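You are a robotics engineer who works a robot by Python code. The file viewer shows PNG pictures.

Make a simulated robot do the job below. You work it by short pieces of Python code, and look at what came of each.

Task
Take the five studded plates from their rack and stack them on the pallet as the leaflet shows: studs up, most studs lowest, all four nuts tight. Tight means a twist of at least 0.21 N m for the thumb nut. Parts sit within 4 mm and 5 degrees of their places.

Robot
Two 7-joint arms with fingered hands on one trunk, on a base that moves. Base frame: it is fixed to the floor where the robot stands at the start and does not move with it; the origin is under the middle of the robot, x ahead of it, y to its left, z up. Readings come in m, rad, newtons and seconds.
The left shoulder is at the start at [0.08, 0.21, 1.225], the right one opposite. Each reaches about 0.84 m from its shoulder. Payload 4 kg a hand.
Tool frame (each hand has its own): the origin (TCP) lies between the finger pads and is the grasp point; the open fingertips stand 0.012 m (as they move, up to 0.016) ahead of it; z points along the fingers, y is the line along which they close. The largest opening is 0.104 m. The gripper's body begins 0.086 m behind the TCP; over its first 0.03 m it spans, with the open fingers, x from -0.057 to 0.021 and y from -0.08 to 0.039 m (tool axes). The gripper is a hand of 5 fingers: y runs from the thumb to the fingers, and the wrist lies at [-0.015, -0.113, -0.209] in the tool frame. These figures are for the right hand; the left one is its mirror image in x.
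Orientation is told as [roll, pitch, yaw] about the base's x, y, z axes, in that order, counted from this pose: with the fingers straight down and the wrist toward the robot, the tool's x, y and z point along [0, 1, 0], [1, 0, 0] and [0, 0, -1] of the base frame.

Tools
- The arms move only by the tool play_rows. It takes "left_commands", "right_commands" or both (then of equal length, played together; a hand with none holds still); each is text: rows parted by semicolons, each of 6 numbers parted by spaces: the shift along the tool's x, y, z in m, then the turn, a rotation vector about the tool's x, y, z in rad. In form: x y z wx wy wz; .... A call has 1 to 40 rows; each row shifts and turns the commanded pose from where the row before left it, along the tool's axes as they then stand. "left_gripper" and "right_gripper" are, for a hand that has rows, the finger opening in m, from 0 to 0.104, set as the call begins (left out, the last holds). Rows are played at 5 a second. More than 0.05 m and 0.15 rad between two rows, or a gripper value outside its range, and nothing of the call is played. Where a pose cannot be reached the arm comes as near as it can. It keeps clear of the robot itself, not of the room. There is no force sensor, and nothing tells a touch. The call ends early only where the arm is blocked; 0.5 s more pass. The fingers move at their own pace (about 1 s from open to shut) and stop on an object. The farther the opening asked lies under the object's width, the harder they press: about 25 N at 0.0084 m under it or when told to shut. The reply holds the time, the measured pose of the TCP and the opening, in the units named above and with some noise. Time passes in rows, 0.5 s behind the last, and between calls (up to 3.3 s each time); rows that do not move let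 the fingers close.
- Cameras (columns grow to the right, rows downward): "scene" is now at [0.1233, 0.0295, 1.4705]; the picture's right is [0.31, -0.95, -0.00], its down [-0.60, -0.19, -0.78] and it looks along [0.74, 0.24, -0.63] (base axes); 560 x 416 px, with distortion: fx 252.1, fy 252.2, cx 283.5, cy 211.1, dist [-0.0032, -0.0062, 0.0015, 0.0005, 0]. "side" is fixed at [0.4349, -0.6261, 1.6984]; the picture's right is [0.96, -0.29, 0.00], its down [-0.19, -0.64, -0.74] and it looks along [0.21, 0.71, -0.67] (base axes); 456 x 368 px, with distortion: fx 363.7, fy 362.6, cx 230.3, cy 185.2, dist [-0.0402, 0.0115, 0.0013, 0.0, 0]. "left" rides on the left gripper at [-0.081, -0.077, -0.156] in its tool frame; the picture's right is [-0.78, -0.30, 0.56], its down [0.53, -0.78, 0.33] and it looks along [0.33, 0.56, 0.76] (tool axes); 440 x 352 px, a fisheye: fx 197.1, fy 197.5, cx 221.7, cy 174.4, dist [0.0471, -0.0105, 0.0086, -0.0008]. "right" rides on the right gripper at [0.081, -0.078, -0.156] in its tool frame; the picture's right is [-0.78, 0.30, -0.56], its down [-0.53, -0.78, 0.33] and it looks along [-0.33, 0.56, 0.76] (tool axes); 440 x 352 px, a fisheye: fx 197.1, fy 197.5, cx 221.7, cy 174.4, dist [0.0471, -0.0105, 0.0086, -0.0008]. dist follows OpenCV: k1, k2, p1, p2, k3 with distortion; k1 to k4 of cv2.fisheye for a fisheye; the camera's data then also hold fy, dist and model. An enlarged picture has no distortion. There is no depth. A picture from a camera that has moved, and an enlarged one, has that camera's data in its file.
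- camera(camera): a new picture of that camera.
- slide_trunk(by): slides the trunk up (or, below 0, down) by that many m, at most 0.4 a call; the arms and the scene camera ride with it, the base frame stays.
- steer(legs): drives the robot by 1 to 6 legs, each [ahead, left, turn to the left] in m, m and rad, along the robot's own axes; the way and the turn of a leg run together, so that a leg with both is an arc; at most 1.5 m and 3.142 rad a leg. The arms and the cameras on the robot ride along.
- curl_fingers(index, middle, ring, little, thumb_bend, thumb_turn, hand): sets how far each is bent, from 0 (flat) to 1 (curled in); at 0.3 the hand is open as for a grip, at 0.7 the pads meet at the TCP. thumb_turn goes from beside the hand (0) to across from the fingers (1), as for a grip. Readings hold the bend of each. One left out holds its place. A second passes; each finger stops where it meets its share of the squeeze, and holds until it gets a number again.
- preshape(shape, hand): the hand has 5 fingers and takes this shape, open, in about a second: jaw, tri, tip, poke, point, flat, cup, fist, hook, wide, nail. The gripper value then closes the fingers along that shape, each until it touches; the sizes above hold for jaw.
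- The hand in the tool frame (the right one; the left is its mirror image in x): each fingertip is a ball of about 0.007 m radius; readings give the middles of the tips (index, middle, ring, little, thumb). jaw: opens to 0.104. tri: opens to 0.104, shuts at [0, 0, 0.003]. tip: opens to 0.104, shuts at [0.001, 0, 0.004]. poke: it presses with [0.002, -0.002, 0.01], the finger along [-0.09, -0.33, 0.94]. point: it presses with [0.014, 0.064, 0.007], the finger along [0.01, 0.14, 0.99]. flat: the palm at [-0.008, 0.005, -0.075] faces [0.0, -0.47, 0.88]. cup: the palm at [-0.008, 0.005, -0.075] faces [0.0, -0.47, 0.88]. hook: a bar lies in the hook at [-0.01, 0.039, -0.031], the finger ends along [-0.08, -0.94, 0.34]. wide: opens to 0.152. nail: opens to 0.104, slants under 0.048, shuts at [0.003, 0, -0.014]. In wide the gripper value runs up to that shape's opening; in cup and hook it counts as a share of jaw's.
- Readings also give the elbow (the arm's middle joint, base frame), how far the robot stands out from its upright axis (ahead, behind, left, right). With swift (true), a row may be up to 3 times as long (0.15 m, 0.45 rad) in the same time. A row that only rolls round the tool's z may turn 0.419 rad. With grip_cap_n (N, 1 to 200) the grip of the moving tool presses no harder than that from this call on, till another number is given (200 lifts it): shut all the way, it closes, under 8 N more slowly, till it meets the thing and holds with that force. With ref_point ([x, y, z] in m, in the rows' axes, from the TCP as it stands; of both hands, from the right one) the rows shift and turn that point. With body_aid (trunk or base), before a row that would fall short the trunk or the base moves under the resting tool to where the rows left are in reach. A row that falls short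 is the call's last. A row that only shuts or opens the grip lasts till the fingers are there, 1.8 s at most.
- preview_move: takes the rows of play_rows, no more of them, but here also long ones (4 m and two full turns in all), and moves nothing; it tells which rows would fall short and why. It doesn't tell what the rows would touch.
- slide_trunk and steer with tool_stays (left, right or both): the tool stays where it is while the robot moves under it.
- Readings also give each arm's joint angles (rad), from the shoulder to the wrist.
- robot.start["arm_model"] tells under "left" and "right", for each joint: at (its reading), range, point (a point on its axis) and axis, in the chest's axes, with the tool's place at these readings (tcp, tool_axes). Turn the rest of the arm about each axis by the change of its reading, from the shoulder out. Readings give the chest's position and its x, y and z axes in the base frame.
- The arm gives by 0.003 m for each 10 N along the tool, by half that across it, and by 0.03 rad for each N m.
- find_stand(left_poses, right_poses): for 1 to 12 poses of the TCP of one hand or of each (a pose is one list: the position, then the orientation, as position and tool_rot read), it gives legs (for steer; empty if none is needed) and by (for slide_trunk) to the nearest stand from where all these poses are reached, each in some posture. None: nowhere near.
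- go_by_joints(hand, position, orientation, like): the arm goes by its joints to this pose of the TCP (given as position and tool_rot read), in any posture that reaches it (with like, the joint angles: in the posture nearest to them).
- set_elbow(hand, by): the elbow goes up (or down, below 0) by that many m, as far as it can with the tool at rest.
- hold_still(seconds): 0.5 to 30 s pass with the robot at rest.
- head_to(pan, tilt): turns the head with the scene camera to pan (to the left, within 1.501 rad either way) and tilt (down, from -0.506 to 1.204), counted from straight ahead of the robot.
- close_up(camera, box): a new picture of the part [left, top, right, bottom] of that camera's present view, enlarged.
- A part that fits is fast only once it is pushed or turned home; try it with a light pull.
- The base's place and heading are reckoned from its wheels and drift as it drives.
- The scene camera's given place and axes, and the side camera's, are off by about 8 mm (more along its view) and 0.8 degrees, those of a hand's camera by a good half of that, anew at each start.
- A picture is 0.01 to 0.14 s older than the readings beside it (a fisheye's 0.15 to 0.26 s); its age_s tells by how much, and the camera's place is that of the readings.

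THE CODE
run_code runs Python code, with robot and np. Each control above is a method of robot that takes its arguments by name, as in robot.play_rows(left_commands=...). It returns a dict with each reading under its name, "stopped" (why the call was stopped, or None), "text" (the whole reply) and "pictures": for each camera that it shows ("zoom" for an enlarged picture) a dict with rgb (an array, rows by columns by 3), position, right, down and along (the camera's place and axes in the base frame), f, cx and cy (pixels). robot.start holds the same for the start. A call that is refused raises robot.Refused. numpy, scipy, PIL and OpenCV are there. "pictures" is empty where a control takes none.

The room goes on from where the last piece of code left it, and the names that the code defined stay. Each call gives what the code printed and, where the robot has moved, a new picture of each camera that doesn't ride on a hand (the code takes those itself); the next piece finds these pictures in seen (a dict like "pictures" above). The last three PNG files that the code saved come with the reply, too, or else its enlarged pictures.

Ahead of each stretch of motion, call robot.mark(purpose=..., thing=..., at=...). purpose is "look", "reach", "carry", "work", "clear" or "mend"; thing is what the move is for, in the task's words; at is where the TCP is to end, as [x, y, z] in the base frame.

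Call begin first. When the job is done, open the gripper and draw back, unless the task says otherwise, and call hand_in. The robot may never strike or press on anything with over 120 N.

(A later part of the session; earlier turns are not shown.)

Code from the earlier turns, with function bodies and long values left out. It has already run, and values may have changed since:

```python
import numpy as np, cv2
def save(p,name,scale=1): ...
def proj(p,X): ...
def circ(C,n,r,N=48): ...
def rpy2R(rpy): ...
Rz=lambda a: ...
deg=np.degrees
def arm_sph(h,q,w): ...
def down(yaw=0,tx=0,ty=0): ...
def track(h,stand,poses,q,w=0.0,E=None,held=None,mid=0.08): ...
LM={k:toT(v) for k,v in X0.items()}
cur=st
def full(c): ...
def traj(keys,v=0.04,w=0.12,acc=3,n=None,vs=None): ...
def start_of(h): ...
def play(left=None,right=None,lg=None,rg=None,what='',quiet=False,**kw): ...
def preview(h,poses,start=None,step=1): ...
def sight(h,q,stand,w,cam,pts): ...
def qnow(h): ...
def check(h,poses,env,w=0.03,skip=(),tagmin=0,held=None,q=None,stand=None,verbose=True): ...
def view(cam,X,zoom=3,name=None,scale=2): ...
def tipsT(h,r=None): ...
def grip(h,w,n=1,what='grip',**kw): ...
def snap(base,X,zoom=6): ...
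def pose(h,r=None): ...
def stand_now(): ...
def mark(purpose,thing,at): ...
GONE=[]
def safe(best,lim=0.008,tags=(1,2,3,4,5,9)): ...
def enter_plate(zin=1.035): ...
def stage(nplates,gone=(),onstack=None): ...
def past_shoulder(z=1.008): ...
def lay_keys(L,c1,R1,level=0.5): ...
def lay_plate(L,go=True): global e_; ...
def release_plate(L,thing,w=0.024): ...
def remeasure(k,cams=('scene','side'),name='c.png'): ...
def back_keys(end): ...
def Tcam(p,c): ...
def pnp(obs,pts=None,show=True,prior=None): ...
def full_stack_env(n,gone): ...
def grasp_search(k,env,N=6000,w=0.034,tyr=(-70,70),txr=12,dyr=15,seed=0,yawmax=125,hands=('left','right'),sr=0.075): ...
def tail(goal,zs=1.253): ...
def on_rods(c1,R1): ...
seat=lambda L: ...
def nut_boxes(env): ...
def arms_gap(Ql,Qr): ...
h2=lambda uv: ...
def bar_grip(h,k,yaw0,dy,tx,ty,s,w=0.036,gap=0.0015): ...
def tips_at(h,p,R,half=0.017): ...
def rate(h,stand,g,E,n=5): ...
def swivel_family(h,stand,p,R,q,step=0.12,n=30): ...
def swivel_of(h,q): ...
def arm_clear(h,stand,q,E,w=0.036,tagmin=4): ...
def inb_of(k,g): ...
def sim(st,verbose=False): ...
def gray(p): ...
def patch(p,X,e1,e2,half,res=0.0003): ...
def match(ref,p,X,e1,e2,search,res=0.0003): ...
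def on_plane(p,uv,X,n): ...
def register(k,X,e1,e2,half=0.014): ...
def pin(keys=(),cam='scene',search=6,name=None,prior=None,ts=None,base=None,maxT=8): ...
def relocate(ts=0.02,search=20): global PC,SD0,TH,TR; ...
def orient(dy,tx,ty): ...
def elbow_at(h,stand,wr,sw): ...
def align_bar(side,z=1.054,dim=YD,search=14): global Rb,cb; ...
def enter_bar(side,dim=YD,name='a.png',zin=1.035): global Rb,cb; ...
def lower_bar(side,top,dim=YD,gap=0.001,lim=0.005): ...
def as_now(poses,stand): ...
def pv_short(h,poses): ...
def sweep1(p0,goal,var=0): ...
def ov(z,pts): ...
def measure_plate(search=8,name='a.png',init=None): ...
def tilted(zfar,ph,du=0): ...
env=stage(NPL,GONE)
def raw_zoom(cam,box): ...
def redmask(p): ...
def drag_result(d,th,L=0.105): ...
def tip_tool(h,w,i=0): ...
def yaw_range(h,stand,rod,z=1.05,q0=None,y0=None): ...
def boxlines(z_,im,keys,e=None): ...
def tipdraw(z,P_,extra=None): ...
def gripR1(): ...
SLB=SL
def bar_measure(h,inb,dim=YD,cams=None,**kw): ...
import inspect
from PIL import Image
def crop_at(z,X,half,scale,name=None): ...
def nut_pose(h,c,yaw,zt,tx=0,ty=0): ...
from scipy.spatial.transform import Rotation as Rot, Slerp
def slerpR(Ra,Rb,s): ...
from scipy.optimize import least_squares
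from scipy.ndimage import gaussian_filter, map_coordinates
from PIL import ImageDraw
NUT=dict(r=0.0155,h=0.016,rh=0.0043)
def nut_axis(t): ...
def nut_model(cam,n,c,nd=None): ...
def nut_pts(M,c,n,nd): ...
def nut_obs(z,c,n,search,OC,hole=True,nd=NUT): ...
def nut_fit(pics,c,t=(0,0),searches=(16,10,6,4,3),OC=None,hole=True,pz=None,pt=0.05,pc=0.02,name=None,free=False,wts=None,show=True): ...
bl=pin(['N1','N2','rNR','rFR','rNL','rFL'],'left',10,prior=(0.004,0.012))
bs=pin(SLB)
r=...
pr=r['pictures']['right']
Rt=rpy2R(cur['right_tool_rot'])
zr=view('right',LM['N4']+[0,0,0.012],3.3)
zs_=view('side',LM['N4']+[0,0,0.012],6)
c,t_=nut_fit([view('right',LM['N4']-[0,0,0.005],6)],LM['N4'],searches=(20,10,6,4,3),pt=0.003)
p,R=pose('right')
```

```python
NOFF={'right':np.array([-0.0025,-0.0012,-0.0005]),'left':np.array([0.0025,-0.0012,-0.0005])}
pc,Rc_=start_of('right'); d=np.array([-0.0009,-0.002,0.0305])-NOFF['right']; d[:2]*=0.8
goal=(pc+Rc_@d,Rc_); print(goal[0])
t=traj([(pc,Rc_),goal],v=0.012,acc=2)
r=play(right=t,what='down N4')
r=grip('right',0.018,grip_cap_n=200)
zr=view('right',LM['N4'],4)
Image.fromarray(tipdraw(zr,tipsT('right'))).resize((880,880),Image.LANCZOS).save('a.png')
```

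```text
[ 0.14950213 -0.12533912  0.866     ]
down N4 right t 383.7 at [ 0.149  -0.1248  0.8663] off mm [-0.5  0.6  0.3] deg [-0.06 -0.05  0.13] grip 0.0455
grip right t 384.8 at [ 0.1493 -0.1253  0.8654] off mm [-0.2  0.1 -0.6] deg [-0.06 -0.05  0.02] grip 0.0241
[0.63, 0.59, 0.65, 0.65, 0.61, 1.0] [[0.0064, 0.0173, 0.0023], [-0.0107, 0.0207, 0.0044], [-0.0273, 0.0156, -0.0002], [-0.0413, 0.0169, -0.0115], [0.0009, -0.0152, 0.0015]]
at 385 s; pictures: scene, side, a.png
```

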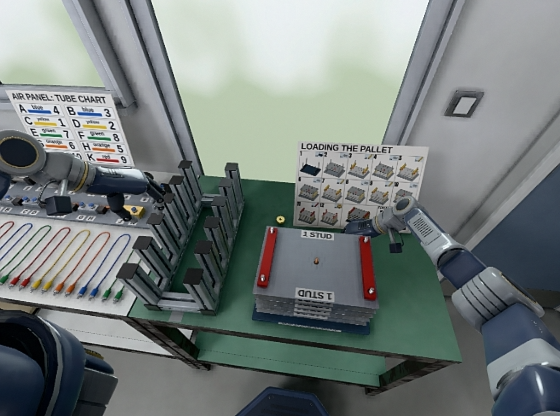

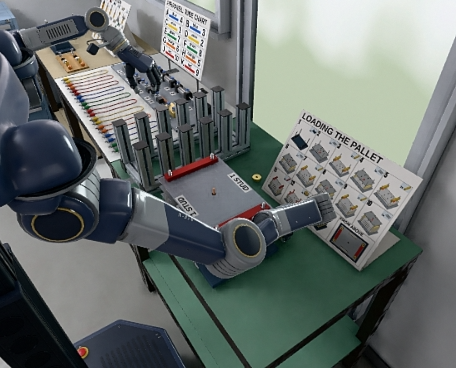

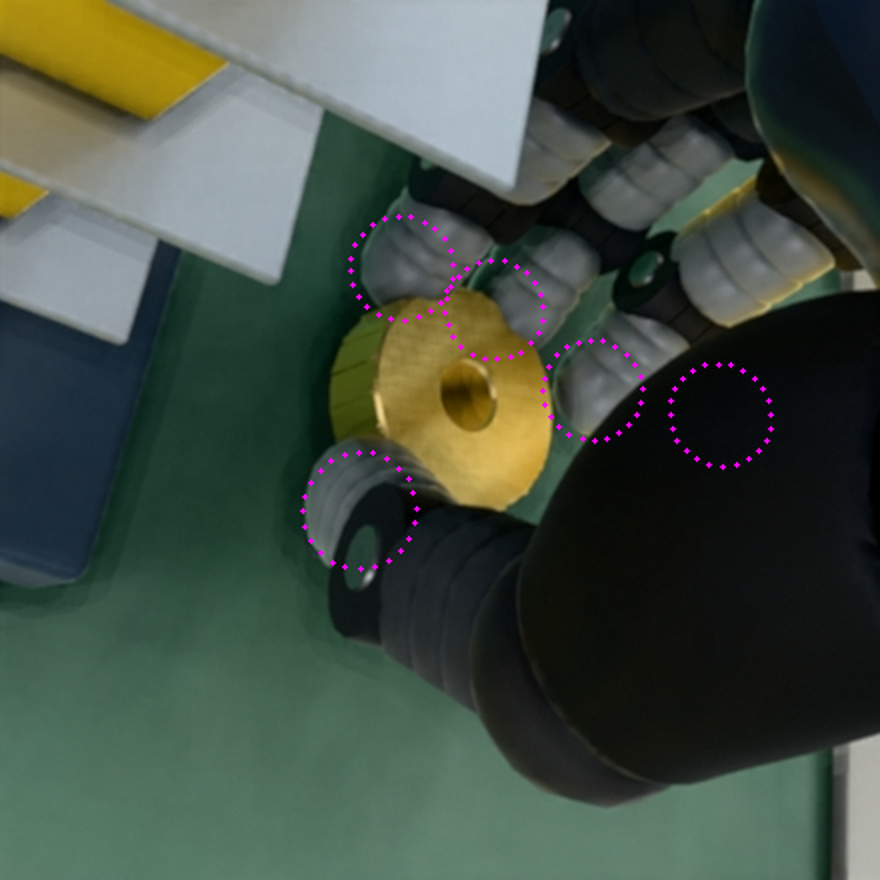

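```python
zr=view('right',LM['N4'],6); save(zr,'a.png',2)
def OCtips(z,X,h='right',rr=0.0085):
    ok=np.ones(len(X),bool)
    for tp in tipsT(h):
        d=X-z['position']; L=np.linalg.norm(d,axis=1); d=d/L[:,None]; s=np.clip((tp-z['position'])@d.T,0,L-0.002)
        ok&=np.linalg.norm(z['position']+d*s[:,None]-tp,axis=1)>rr
    return ok
c,t_=nut_fit([zr],LM['N4']+[0.003,0,0],searches=(30,20,10,6,4,3),pt=0.3,OC=OCtips,name='b.png')
p,R=pose('right'); print('nut top in tool',(R.T@(c-p)).round(4),(R.T@nut_axis(t_)).round(3))
zs_=view('side',LM['N4'],6,'c.png')
```

```text
nut top [ 0.1557 -0.123   0.8689] tilt deg [3.  3.7] sd mm [0.22 0.15 0.38] sd deg [0.4 0.5] n [('right', 46)] med px 0.31 
nut top in tool [-0.006   0.0031 -0.0035] [-0.043  0.07  -0.997]
at 385 s; pictures: a.png, b.png, c.png
```

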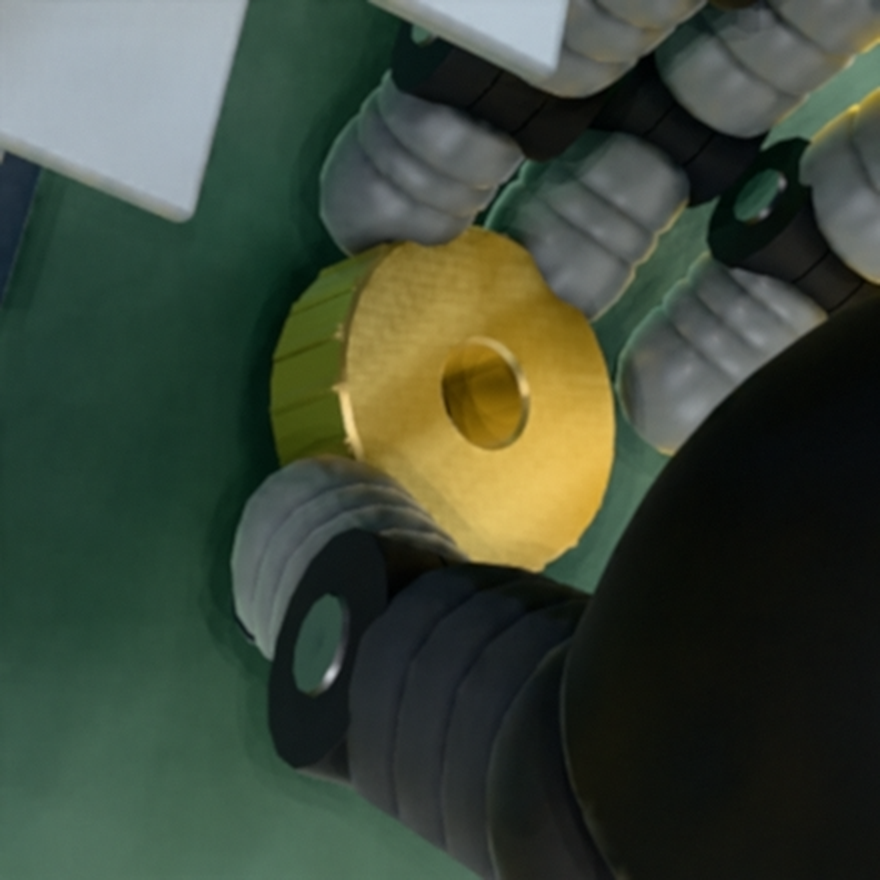

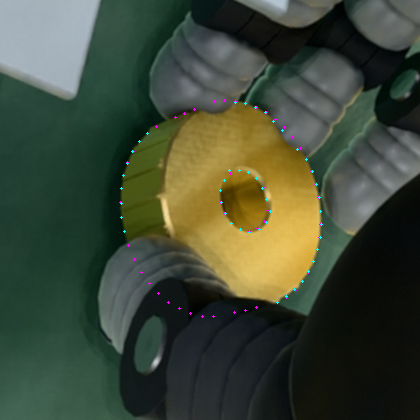

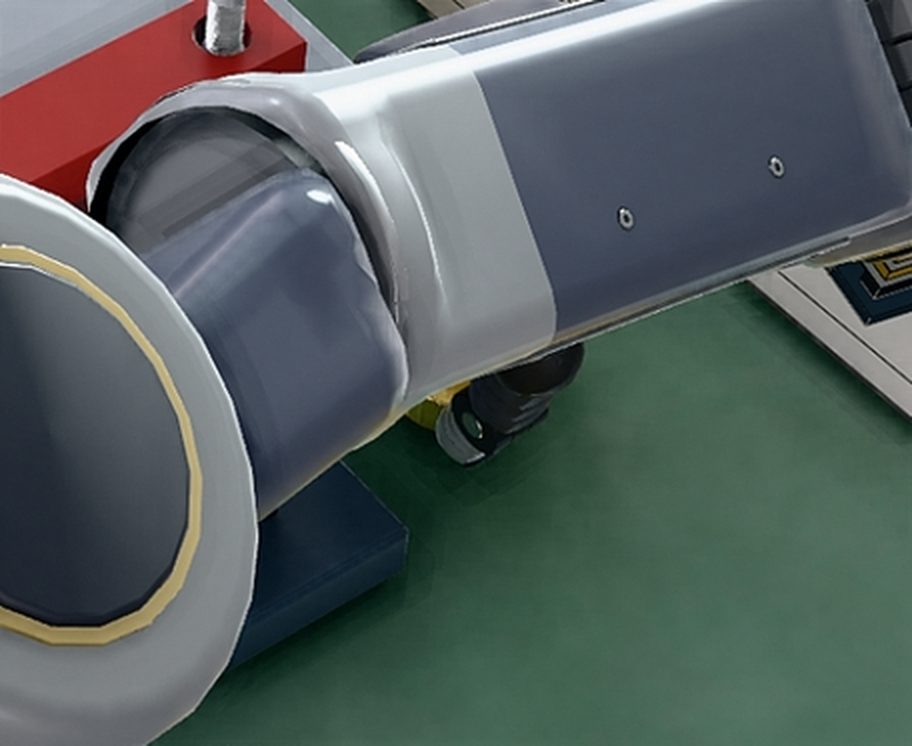

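```python
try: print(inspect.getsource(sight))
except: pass
def axisR(n):
    a=np.cross([0,0,1],n); s=np.linalg.norm(a); return np.eye(3) if s<1e-9 else Rot.from_rotvec(a/s*np.arcsin(s)).as_matrix()
def nut_in_hand(h,c,t):
    p,R=pose(h); return R.T@(c-p),R.T@nut_axis(t)
def hand_at(inn,c,yaw):
    """hand pose that holds the nut upright with its top centre at c"""
    R=down(yaw); R=axisR(R@inn[1]).T@R
    return np.array(c)-R@inn[0],R
INN=nut_in_hand('right',c,t_); print(INN)
cams={k:full(k)['position'] for k in('scene','side','left')}; print(cams)
q=qnow('right')
for y in (80,100,120,140,155):
    g=hand_at(INN,np.r_[LM['rFR'][:2],1.069],np.radians(y))
    Q,inf=track('right',stand_now(),[g]*4,q); S,tag=arm_sph('right',Q[-1],0.024); u,v,hd,z=stand_now(); S[:,:3]=S[:,:3]@Rz(hd).T+[u,v,z]
    X=np.r_[LM['rFR'][:2],1.064]+0.0149*np.array([[np.cos(a),np.sin(a),0] for a in np.linspace(0,6.28,16,endpoint=False)])
    print(y,inf[-1].round(3),{k:int(sum((np.linalg.norm((x+np.linspace(0.004,0.7,300)[:,None]*(cp-x)/np.linalg.norm(cp-x))[:,None]-S[None,:,:3],axis=2)-S[:,3]).min()>0 for x in X)) for k,cp in cams.items()})
```

```text
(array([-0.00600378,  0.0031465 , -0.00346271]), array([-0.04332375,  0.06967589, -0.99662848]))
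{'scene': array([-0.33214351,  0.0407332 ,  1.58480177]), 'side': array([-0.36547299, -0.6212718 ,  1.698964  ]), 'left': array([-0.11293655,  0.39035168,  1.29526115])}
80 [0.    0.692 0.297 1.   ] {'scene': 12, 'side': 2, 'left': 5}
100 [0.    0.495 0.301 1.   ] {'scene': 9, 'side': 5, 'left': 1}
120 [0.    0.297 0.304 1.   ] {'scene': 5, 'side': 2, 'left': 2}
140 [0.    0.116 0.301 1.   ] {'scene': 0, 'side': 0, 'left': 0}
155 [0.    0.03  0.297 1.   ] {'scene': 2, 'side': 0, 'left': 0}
at 385 s; pictures: none, as the robot has not moved
```

```python
GONE=list(GONE)+['N4'] if not isinstance(GONE,set) else GONE|{'N4'}
for k in [k for k in env if k.startswith('N4')]: del env[k]
p0,R0_=start_of('right'); g=hand_at(INN,np.r_[LM['rFR'][:2],1.069],np.radians(95))
keys=[(p0,R0_),(p0+[0,0,0.03],R0_),(np.r_[p0[:2],0.98],R0_),(np.r_[p0[0]-0.008,p0[1],1.065],slerpR(R0_,g[1],0.4)),(g[0]+[0.035,0,0.024],slerpR(R0_,g[1],0.85)),(g[0]+[0.004,0,0.012],g[1]),g]
t=traj(keys,v=0.028,acc=4); t=t+[t[-1]]*2
Q,best=check('right',t,env,0.024); safe(best,0.008)
mark('carry','thumb nut',g[0]-[0,0,0.008])
r=play(right=t,what='carry N4'); print(r['right_fingertips'])
def nut_pics(h,c,cams):
    out=[]
    for cam in cams:
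        base=pin(SLB) if cam=='scene' else full(cam) if cam in('side',h) else pin([],cam,10,prior=(0.004,0.012))
        out.append(snap(base,c-[0,0,0.005],5 if cam==h else 6))
    return out
p,R=pose('right'); c=p+R@INN[0]
P_=nut_pics('right',c,('right','scene','left','side'))
W=Image.new('RGB',(1680,420))
for i,z in enumerate(P_): W.paste(crop_at(z,c-[0,0,0.012],210 if i==0 else 105 if i==1 else 70,1 if i==0 else 2 if i==1 else 3),(420*i,0))
W.save('a.png')
```

```text
right 17 rows; ik err 0.0000 at 0; joint margin 0.39 at 0; self 0.257; {0: (0.007, 'table', 0), 1: (0.023, 'stack', 0), 2: (0.038, 'stack', 1), 3: (0.037, 'stack', 0), 4: (0.076, 'stack', 0), 5: (0.145, 'rodNR', 0)}
carry N4 right t 388.3 at [ 0.0646 -0.1275  1.0641] off mm [ 1.   0.8 -1. ] deg [ 0.01  0.08 -0.17] grip 0.0205
[[0.0054, 0.0154, 0.0035], [-0.0112, 0.0192, 0.0042], [-0.0271, 0.012, -0.0001], [-0.0417, 0.0155, -0.0124], [0.0, -0.0189, 0.0035]]
scene pinned by 14 of 14; shift mm [-0.   0.   0.1] deg [-0.   -0.   -0.01] []
left pinned by 14 of 14; shift mm [-1.1 -1.3 -1.5] deg [-0.13 -0.12 -0.07] []
at 388 s; pictures: scene, side, a.png
```

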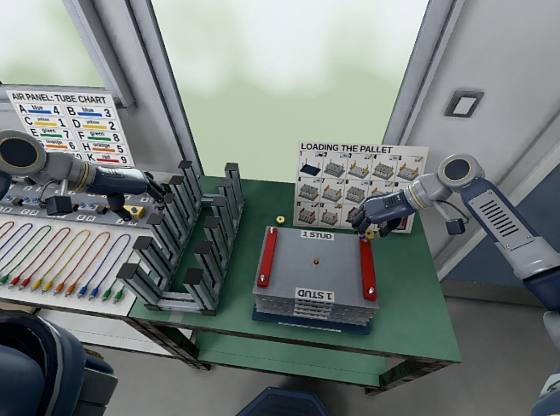

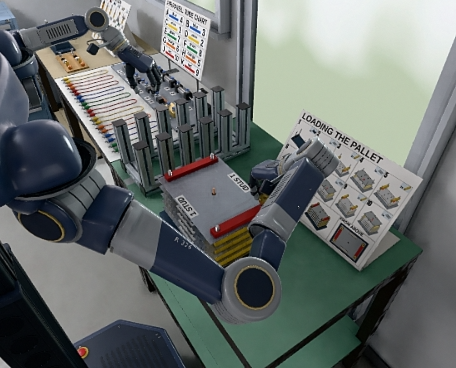

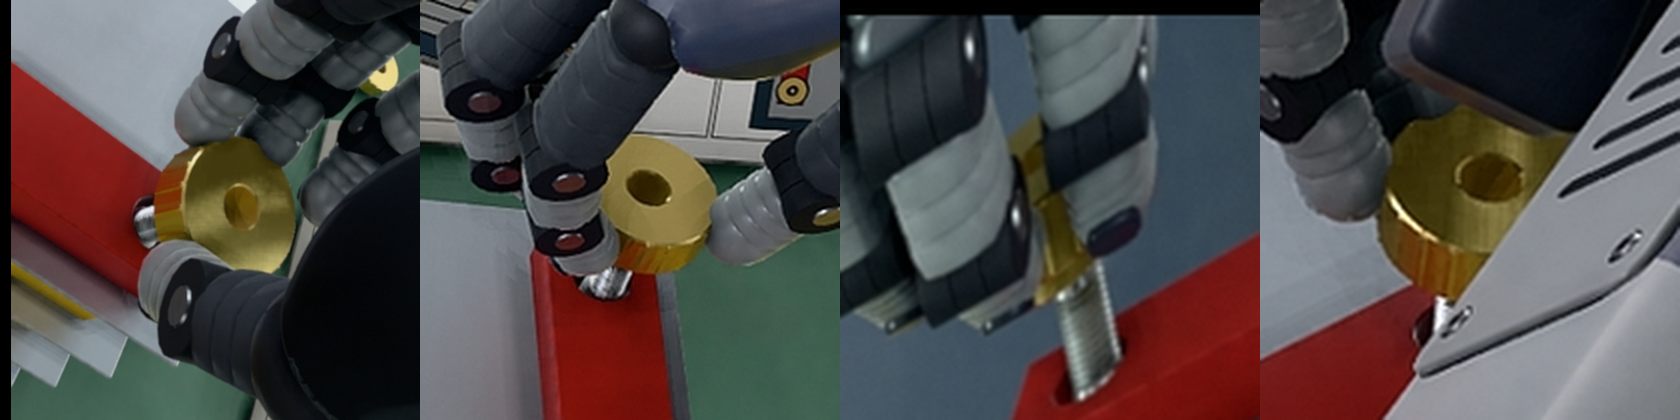

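```python
p,R=pose('right'); ci=p+R@INN[0]
for sel in ([0],[1],[0,1,3]):
    c,t_=nut_fit([P_[i] for i in sel],ci,searches=(30,20,14,10,6,4,3),pt=0.3,OC=OCtips,name='a.png')
    print('  in tool',[x.round(4) for x in nut_in_hand('right',c,t_)])
save(P_[0],'b.png',2); save(P_[1],'c.png',2)
```

```text
nut top [ 0.0718 -0.1243  1.0645] tilt deg [ 0.8 -2.9] sd mm [0.26 0.3  0.48] sd deg [0.7 0.8] n [('right', 34)] med px 0.19 
  in tool [array([-0.0074,  0.0026,  0.0001]), array([-0.0523,  0.019 , -0.9984])]
nut top [ 0.0689 -0.1249  1.0663] tilt deg [ 2.1 -2.7] sd mm [3.1  1.34 4.12] sd deg [1.  1.2] n [('scene', 46)] med px 0.20 
  in tool [array([-0.0046,  0.0024, -0.0018]), array([-0.0746,  0.0192, -0.997 ])]
nut top [ 0.0714 -0.1247  1.0652] tilt deg [ 1.5 -3.1] sd mm [0.1  0.1  0.15] sd deg [0.5 0.6] n [('right', 39), ('scene', 45), ('side', 24)] med px 1.47 
  in tool [array([-0.007 ,  0.0023, -0.0006]), array([-0.063 ,  0.0144, -0.9979])]
at 388 s; pictures: a.png, b.png, c.png
```

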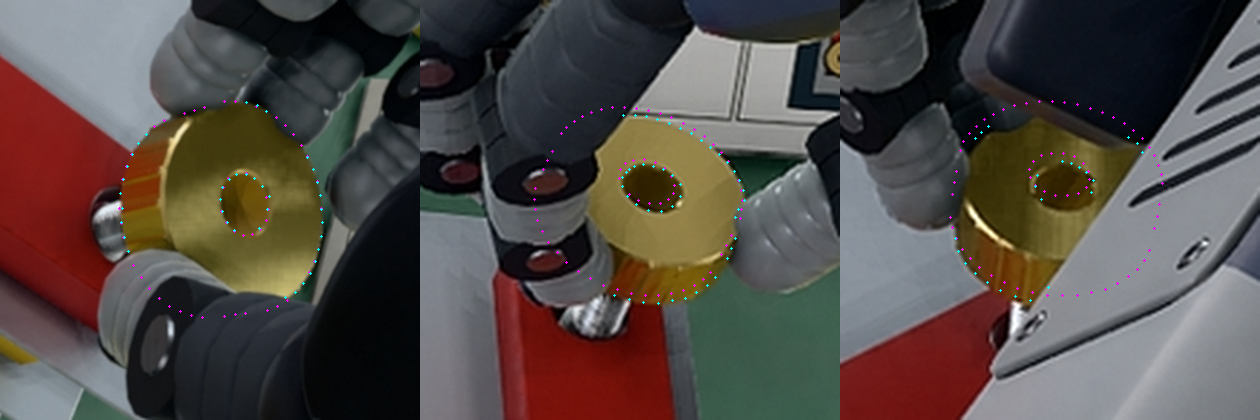

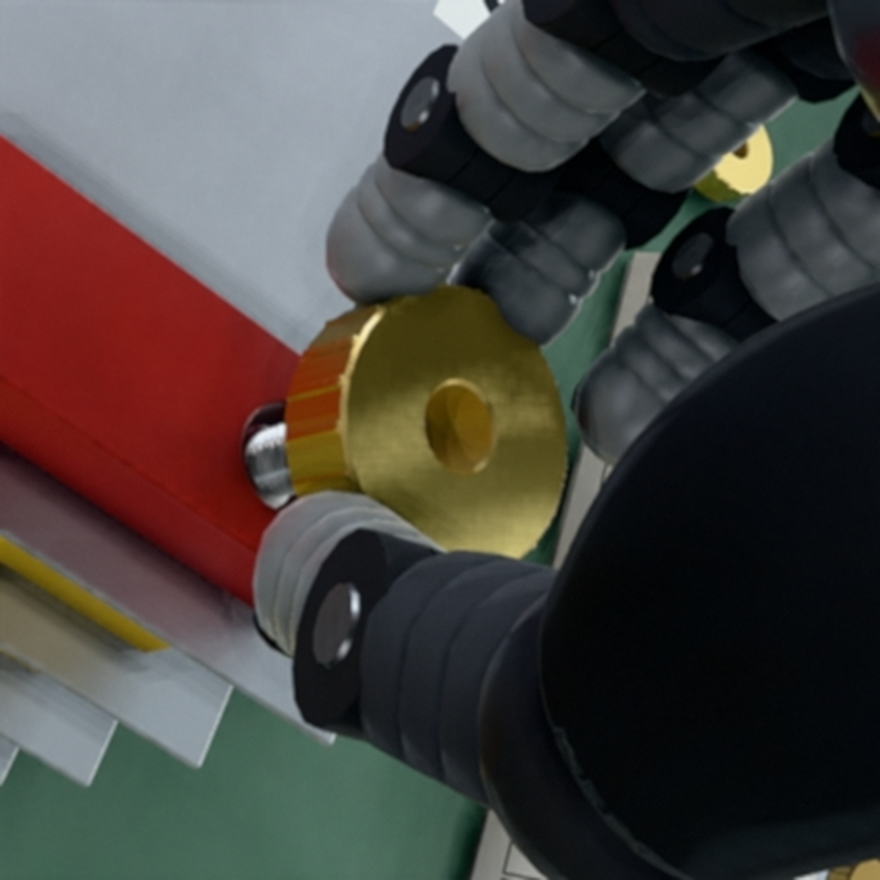

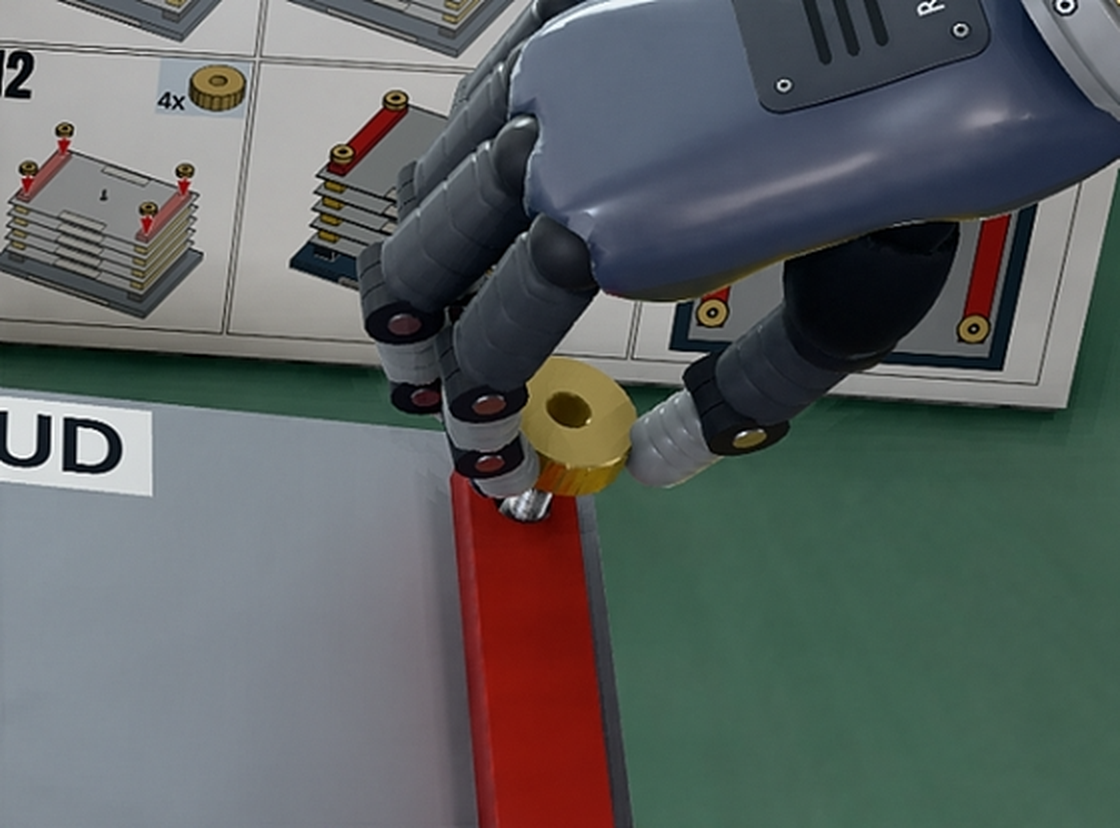

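```python
c,t_=nut_fit([P_[1],P_[3]],[0.070,-0.1248,1.0655],t=np.radians([1.2,-2.9]),searches=(8,6,4,3,2),pt=0.012,OC=OCtips,name='a.png')
n=nut_axis(t_); print('mouth',(c-0.016*n).round(4),'rod',LM['rFR'].round(4))
# overlay on the left camera, and rod check in all
W=Image.new('RGB',(1680,420))
for i,z in enumerate(P_):
    im=z['rgb'].copy()
    pts=np.vstack([circ(c,n,0.0149,40),circ(c-0.01*n,n,0.0149,40),circ(c-0.0158*n,n,0.008,24)])
    for uv in proj(z,pts): cv2.circle(im,tuple(np.round(uv).astype(int)),0,(255,0,255),-1)
    for zz in (0,0.0151):
        for uv in proj(z,circ(LM['rFR']-[0,0,zz],[0,0,1],0.004,24)): cv2.circle(im,tuple(np.round(uv).astype(int)),0,(0,255,255),-1)
    W.paste(crop_at(dict(z,rgb=im),c-[0,0,0.016],105 if i==0 else 52 if i==1 else 52,2 if i==0 else 4),(420*i,0))
W.save('b.png')
```

```text
nut top [ 0.0713 -0.126   1.0631] tilt deg [ 1.6 -2.7] sd mm [0.12 0.08 0.14] sd deg [0.5 0.5] n [('scene', 41), ('side', 33)] med px 0.21 
mouth [ 0.0709 -0.1253  1.0471] rod [ 0.0692 -0.1249  1.0467]
at 388 s; pictures: a.png, b.png
```

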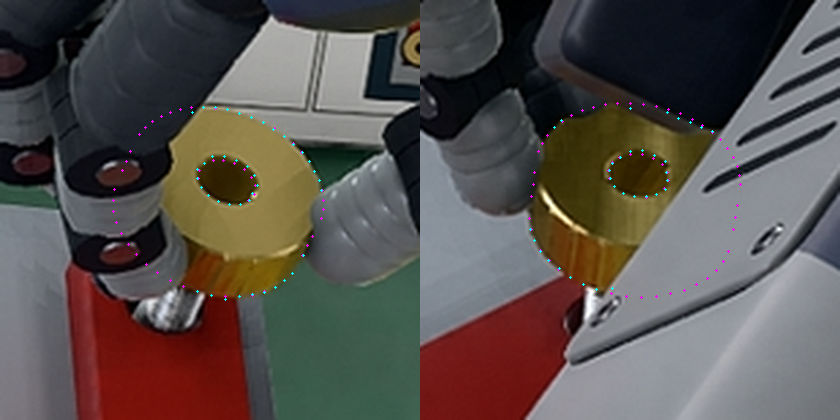

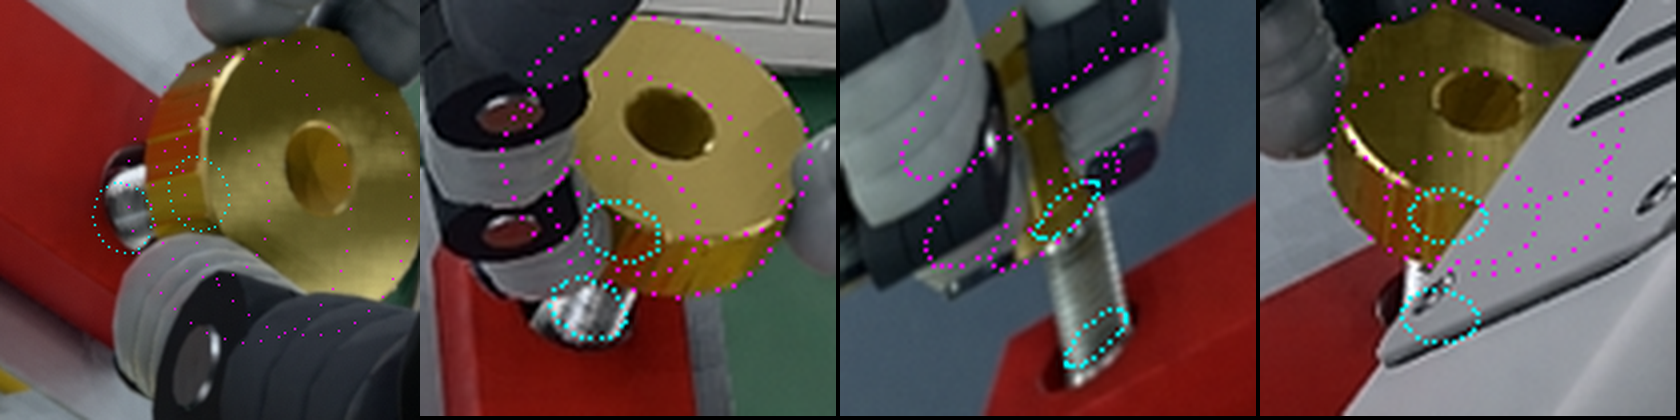

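```python
def nut_to(h,c,n,mouth):
    p,Rt=start_of(h); dR=axisR(n).T; m=c-0.016*n
    return np.array(mouth)+dR@(p-m),dR@Rt
g1=nut_to('right',c,n,np.r_[LM['rFR'][:2],1.0475]); g2=(g1[0]-[0,0,0.0038],g1[1])
s0=start_of('right')
t=[((s0[0]+g1[0])/2,slerpR(s0[1],g1[1],0.5)),g1,g1,(g1[0]-[0,0,0.0013],g1[1]),(g1[0]-[0,0,0.0026],g1[1]),g2,g2]
r=play(right=t,what='nut on tip'); print(r['right_fingertips'])
def nut_look(h,c,t=(0,0),cams=('scene','side'),pt=0.05,searches=(12,8,6,4,3,2),name='a.png',showcams=None,hole=True):
    Pc=nut_pics(h,c,showcams or (h,'scene','left' if h=='right' else 'right','side')); nut_look.P=Pc
    OC=lambda z,X:OCtips(z,X,h)
    try: ch,th=nut_fit([z for z in Pc if z['cam']==h],c,t,searches=(30,20,14,10,6,4,3),pt=pt*2,OC=OC,hole=hole); print('  in tool',[x.round(4) for x in nut_in_hand(h,ch,th)])
    except Exception as e: print('hand cam fit failed',e); ch=th=None
    nut_look.hand=(ch,th)
    c,t=nut_fit([z for z in Pc if z['cam'] in cams],c,t,searches=searches,pt=pt,OC=OC,hole=hole)
    n=nut_axis(t); W=Image.new('RGB',(420*len(Pc),420))
    for i,z in enumerate(Pc):
        im=z['rgb'].copy(); cc,nn=(ch,nut_axis(th)) if z['cam']==h and ch is not None else (c,n)
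        for uv in proj(z,np.vstack([circ(cc,nn,0.0149,30),circ(cc,nn,0.0044,12)])): cv2.circle(im,tuple(np.round(uv).astype(int)),0,(255,0,255),-1)
        half=int(np.clip(0.032*z['f']/np.linalg.norm(c-z['position']),40,210))
        W.paste(crop_at(dict(z,rgb=im),c-[0,0,0.012],half,1).resize((420,420),Image.LANCZOS),(420*i,0))
    if name: W.save(name)
    return c,t
c,t_=nut_look('right',np.r_[LM['rFR'][:2],1.061])
```

```text
nut on tip right t 390.2 at [ 0.0615 -0.1257  1.0607] off mm [ 0.   1.4 -0.9] deg [-0.03 -0.05 -0.12] grip 0.0204
[[0.0059, 0.0162, 0.0039], [-0.0112, 0.0196, 0.0039], [-0.0271, 0.012, -0.0001], [-0.0417, 0.0155, -0.0124], [0.0026, -0.0181, 0.0035]]
scene pinned by 14 of 14; shift mm [ 0.1 -0.1 -0. ] deg [0.01 0.   0.  ] []
left pinned by 14 of 14; shift mm [-1.  -1.3 -1.6] deg [-0.14 -0.11 -0.09] []
nut top [ 0.068  -0.1239  1.0615] tilt deg [-0.6 -0.1] sd mm [0.26 0.28 0.49] sd deg [0.7 0.6] n [('right', 40)] med px 0.21 
  in tool [array([-0.0066,  0.0013, -0.0004]), array([-0.0582,  0.0172, -0.9982])]
nut top [ 0.0686 -0.1243  1.0602] tilt deg [-1.1  0.4] sd mm [0.13 0.12 0.16] sd deg [0.7 0.9] n [('scene', 44), ('side', 17)] med px 0.26
at 390 s; pictures: scene, side, a.png
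```

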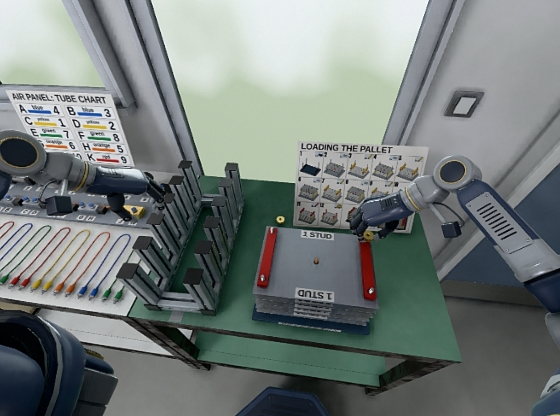

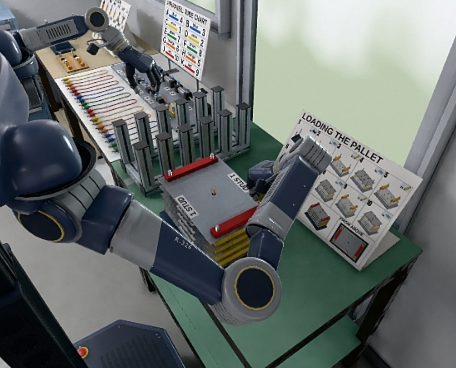

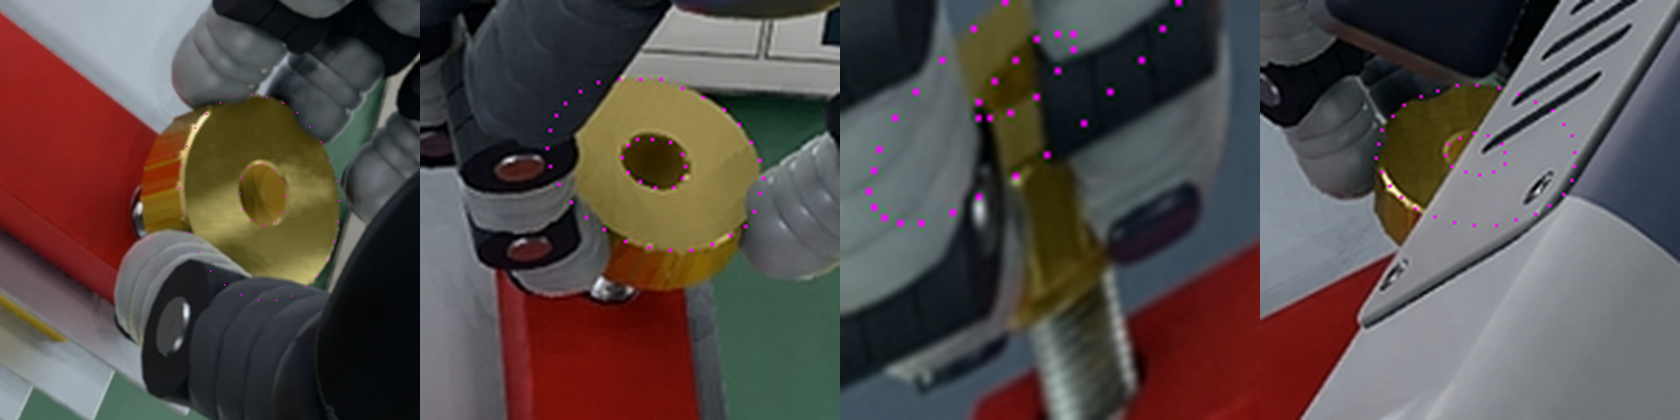

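```python
def turn_poses(start,axis_xy,ang,dz,wmax=0.14,acc=3,press=0.0):
    """turn by ang about the upright axis through axis_xy, sinking dz evenly (and press in the first fifth)"""
    p,R=start; n=int(np.ceil(abs(ang)/wmax+acc-0.5))
    while True:
        w=np.minimum(np.minimum((np.arange(n)+0.75)/acc,(n-np.arange(n)-0.25)/acc),1); s=np.cumsum(w)/w.sum()
        if abs(ang)*w.max()/w.sum()<=wmax: break
        n+=1
    A=np.r_[axis_xy,0]
    return [(A+Rz(ang*x)@(p-A)-[0,0,dz*x+press*min(1,x*5)],Rz(ang*x)@R) for x in s]
s0=start_of('right'); ax=(s0[0]+s0[1]@np.array([-0.0068,0.0015,0.004]))[:2]; print(ax)
t=turn_poses(s0,ax,-np.radians(205),0.0008,press=0.002); t=t+[t[-1]]
env2={k:v for k,v in env.items() if k!='rodFR'}
Q,best=check('right',t,env2,0.024); safe(best,0.008); print(len(t),preview('right',t)['text'][:200])
mark('work','thumb nut',t[-1][0])
r=play(right=t,what='turn N4 1'); print(r['right_fingertips'],r['right_joint angles'],r['right_elbow'])
c,t_=nut_look('right',np.r_[LM['rFR'][:2],1.059])
```

```text
[ 0.06839854 -0.12489153]
right 30 rows; ik err 0.0000 at 28; joint margin 0.03 at 27; self 0.239; {0: (0.016, 'redR', 15), 1: (0.054, 'redR', 10), 2: (0.125, 'redR', 15), 3: (0.152, 'rodNR', 6), 4: (0.134, 'rodNR', 18), 5: (0.168, 'rodNR', 18)}
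30 every row is in reach
right fingertips at the last pose, as now bent (base frame): [[0.714, -0.031, 1.055], [0.697, -0.035, 1.056], [0.681, -0.026, 1.061], [0.667, -0.028, 1.074], [0.712, 0.003, 1.056
turn N4 1 right t 396.6 at [ 0.0764 -0.1256  1.0603] off mm [0.9 0.2 1.5] deg [-0.35  0.12  0.1 ] grip 0.022
[[0.0053, 0.0145, 0.0031], [-0.0113, 0.0197, 0.0027], [-0.0271, 0.012, -0.0001], [-0.0419, 0.0139, -0.0119], [0.001, -0.0181, 0.0027]] [0.147, 1.518, -1.773, 0.988, 1.429, -2.014, 2.704] [0.6062, -0.1733, 1.3273]
scene pinned by 11 of 12; shift mm [-0.   0.1 -0. ] deg [-0.01  0.    0.  ] ['rFR']
left pinned by 14 of 14; shift mm [-0.5 -1.1 -2. ] deg [-0.17 -0.08 -0.08] []
nut top [ 0.069  -0.1222  1.0604] tilt deg [-2.8  4.6] sd mm [0.4  0.15 0.53] sd deg [0.6 0.6] n [('right', 41)] med px 0.28 
  in tool [array([-0.0081, -0.0007,  0.0004]), array([-0.1399, -0.0324, -0.9896])]
nut top [ 0.0688 -0.1233  1.0589] tilt deg [-2.1  4.2] sd mm [0.22 0.11 0.25] sd deg [0.8 1.2] n [('scene', 44), ('side', 10)] med px 0.28
at 397 s; pictures: scene, side, a.png
```

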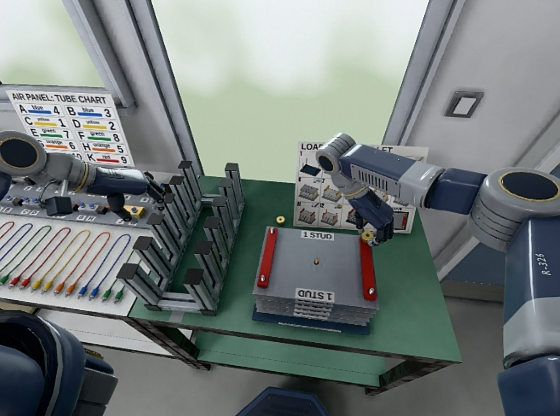

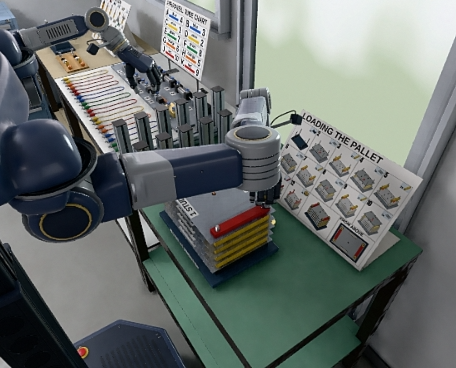

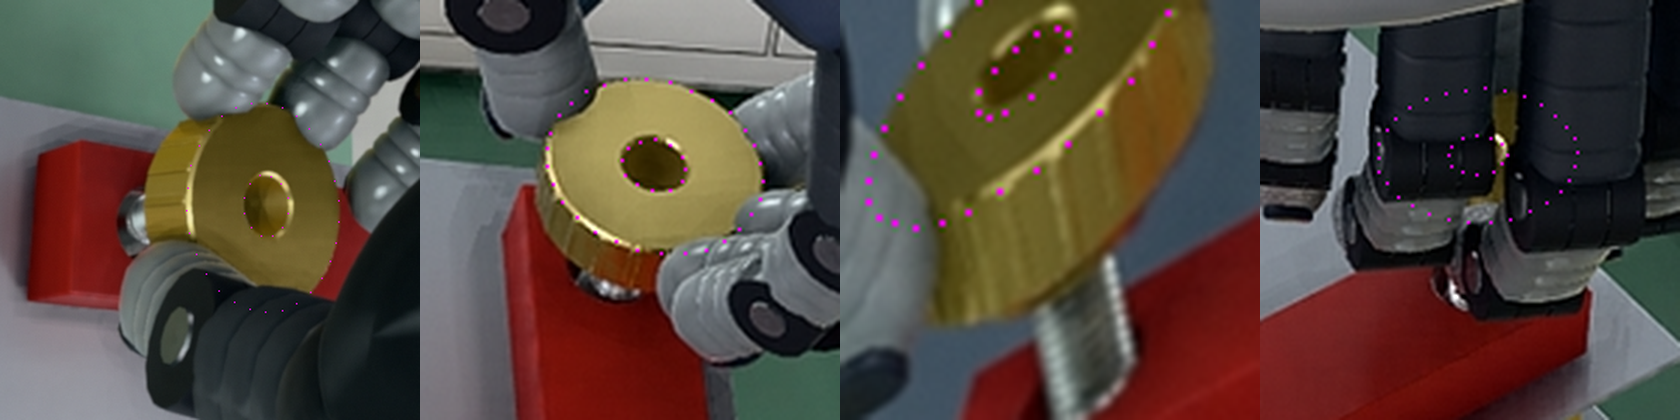

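```python
Pc=nut_look.P
OCr=lambda z,X:OCtips(z,X,'right')
for sel in ([1],[2],[1,2],[1,2,3]):
    c1,t1=nut_fit([Pc[i] for i in sel],c,t_,searches=(8,6,4,3,2),pt=0.1,OC=OCr,name='a.png' if len(sel)==2 else None,pc=0.003)
    print('   mouth',(c1-0.0158*nut_axis(t1)).round(4))
crop_at(Pc[2],c-[0,0,0.012],70,6,'b.png'); crop_at(Pc[0],c-[0,0,0.008],140,3,'c.png')
```

```text
nut top [ 0.0684 -0.1231  1.0595] tilt deg [-1.8  5.2] sd mm [1.36 0.55 1.82] sd deg [1.  1.3] n [('scene', 46)] med px 0.17 
   mouth [ 0.0689 -0.1245  1.0438]
nut top [ 0.0681 -0.1233  1.0593] tilt deg [-2.4  6.4] sd mm [0.78 2.18 1.05] sd deg [0.9 0.8] n [('left', 45)] med px 0.30 
   mouth [ 0.0688 -0.1251  1.0436]
nut top [ 0.0683 -0.1231  1.0594] tilt deg [-2.1  5.9] sd mm [0.11 0.1  0.1 ] sd deg [0.6 0.6] n [('scene', 46), ('left', 45)] med px 0.26 
   mouth [ 0.0689 -0.1247  1.0437]
nut top [ 0.0682 -0.1231  1.0595] tilt deg [-2.3  5.9] sd mm [0.1  0.09 0.09] sd deg [0.6 0.5] n [('scene', 46), ('left', 45), ('side', 10)] med px 0.35 
   mouth [ 0.0689 -0.1247  1.0437]
at 397 s; pictures: a.png, b.png, c.png
```

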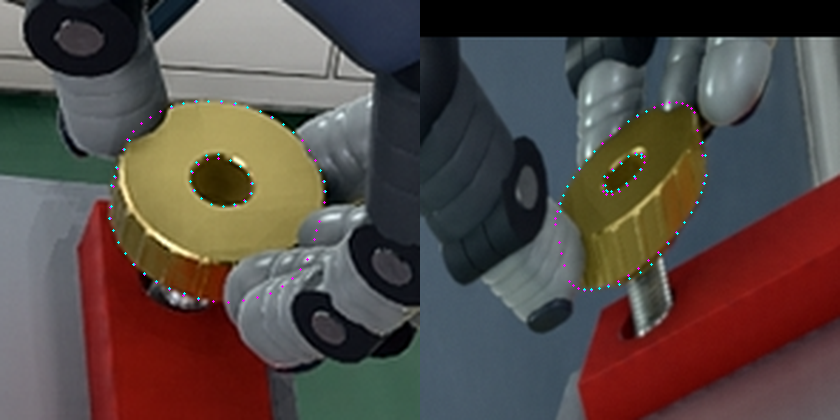

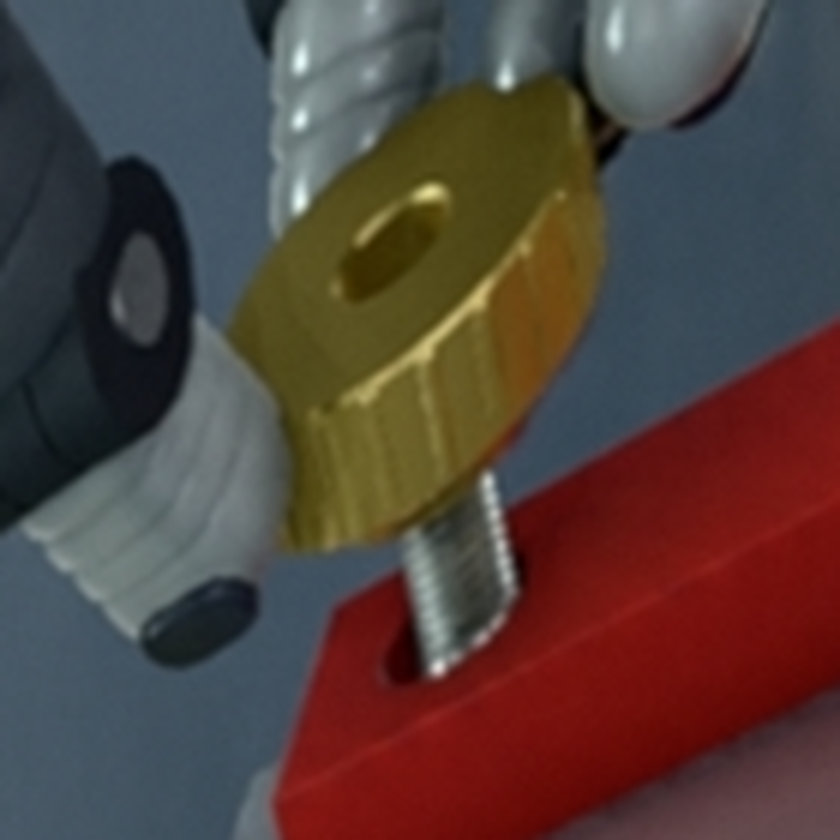

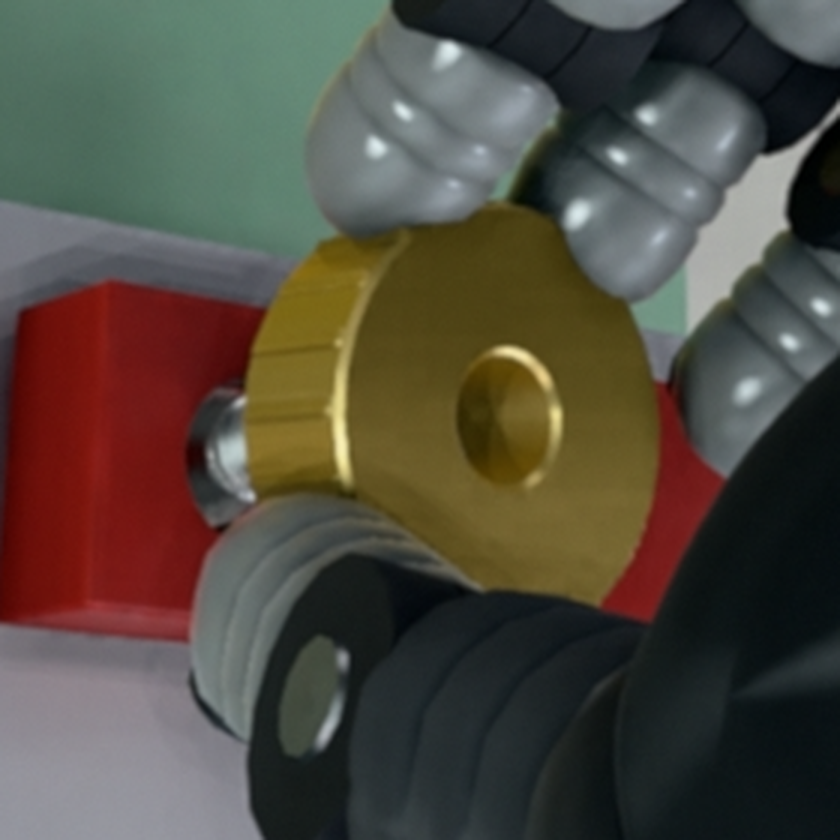

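```python
s0=start_of('right')
t=[(s0[0]+[0,0,z],s0[1]) for z in (0.0015,0.003,0.0045,0.0045)]
r=play(right=t,what='pull N4'); print(r['right_fingertips'])
c,t_=nut_look('right',c1,t1,cams=('scene','left'),pt=0.1); print('mouth',(c-0.0158*nut_axis(t_)).round(4))
```

```text
pull N4 right t 397.9 at [ 0.0754 -0.1252  1.0652] off mm [-0.2  0.6  1.9] deg [-0.28  0.15 -0.01] grip 0.0217
[[0.0053, 0.0145, 0.0031], [-0.0116, 0.0191, 0.0032], [-0.0271, 0.012, -0.0001], [-0.0419, 0.0139, -0.0119], [0.001, -0.0181, 0.0027]]
scene pinned by 10 of 11; shift mm [ 0.   0.1 -0.1] deg [-0.   -0.   -0.01] ['rFR']
left pinned by 14 of 14; shift mm [-1.  -1.1 -1.5] deg [-0.16 -0.11 -0.07] []
nut top [ 0.0684 -0.1228  1.0667] tilt deg [-0.8  3.4] sd mm [0.39 0.15 0.51] sd deg [0.5 0.7] n [('right', 42)] med px 0.27 
  in tool [array([-0.0075,  0.0002, -0.001 ]), array([-0.1006, -0.027 , -0.9946])]
nut top [ 0.0685 -0.1225  1.0639] tilt deg [0.5 4.1] sd mm [0.1  0.11 0.1 ] sd deg [0.6 0.6] n [('scene', 43), ('left', 46)] med px 0.37 
mouth [ 0.0684 -0.1236  1.0481]
at 398 s; pictures: scene, side, a.png
```

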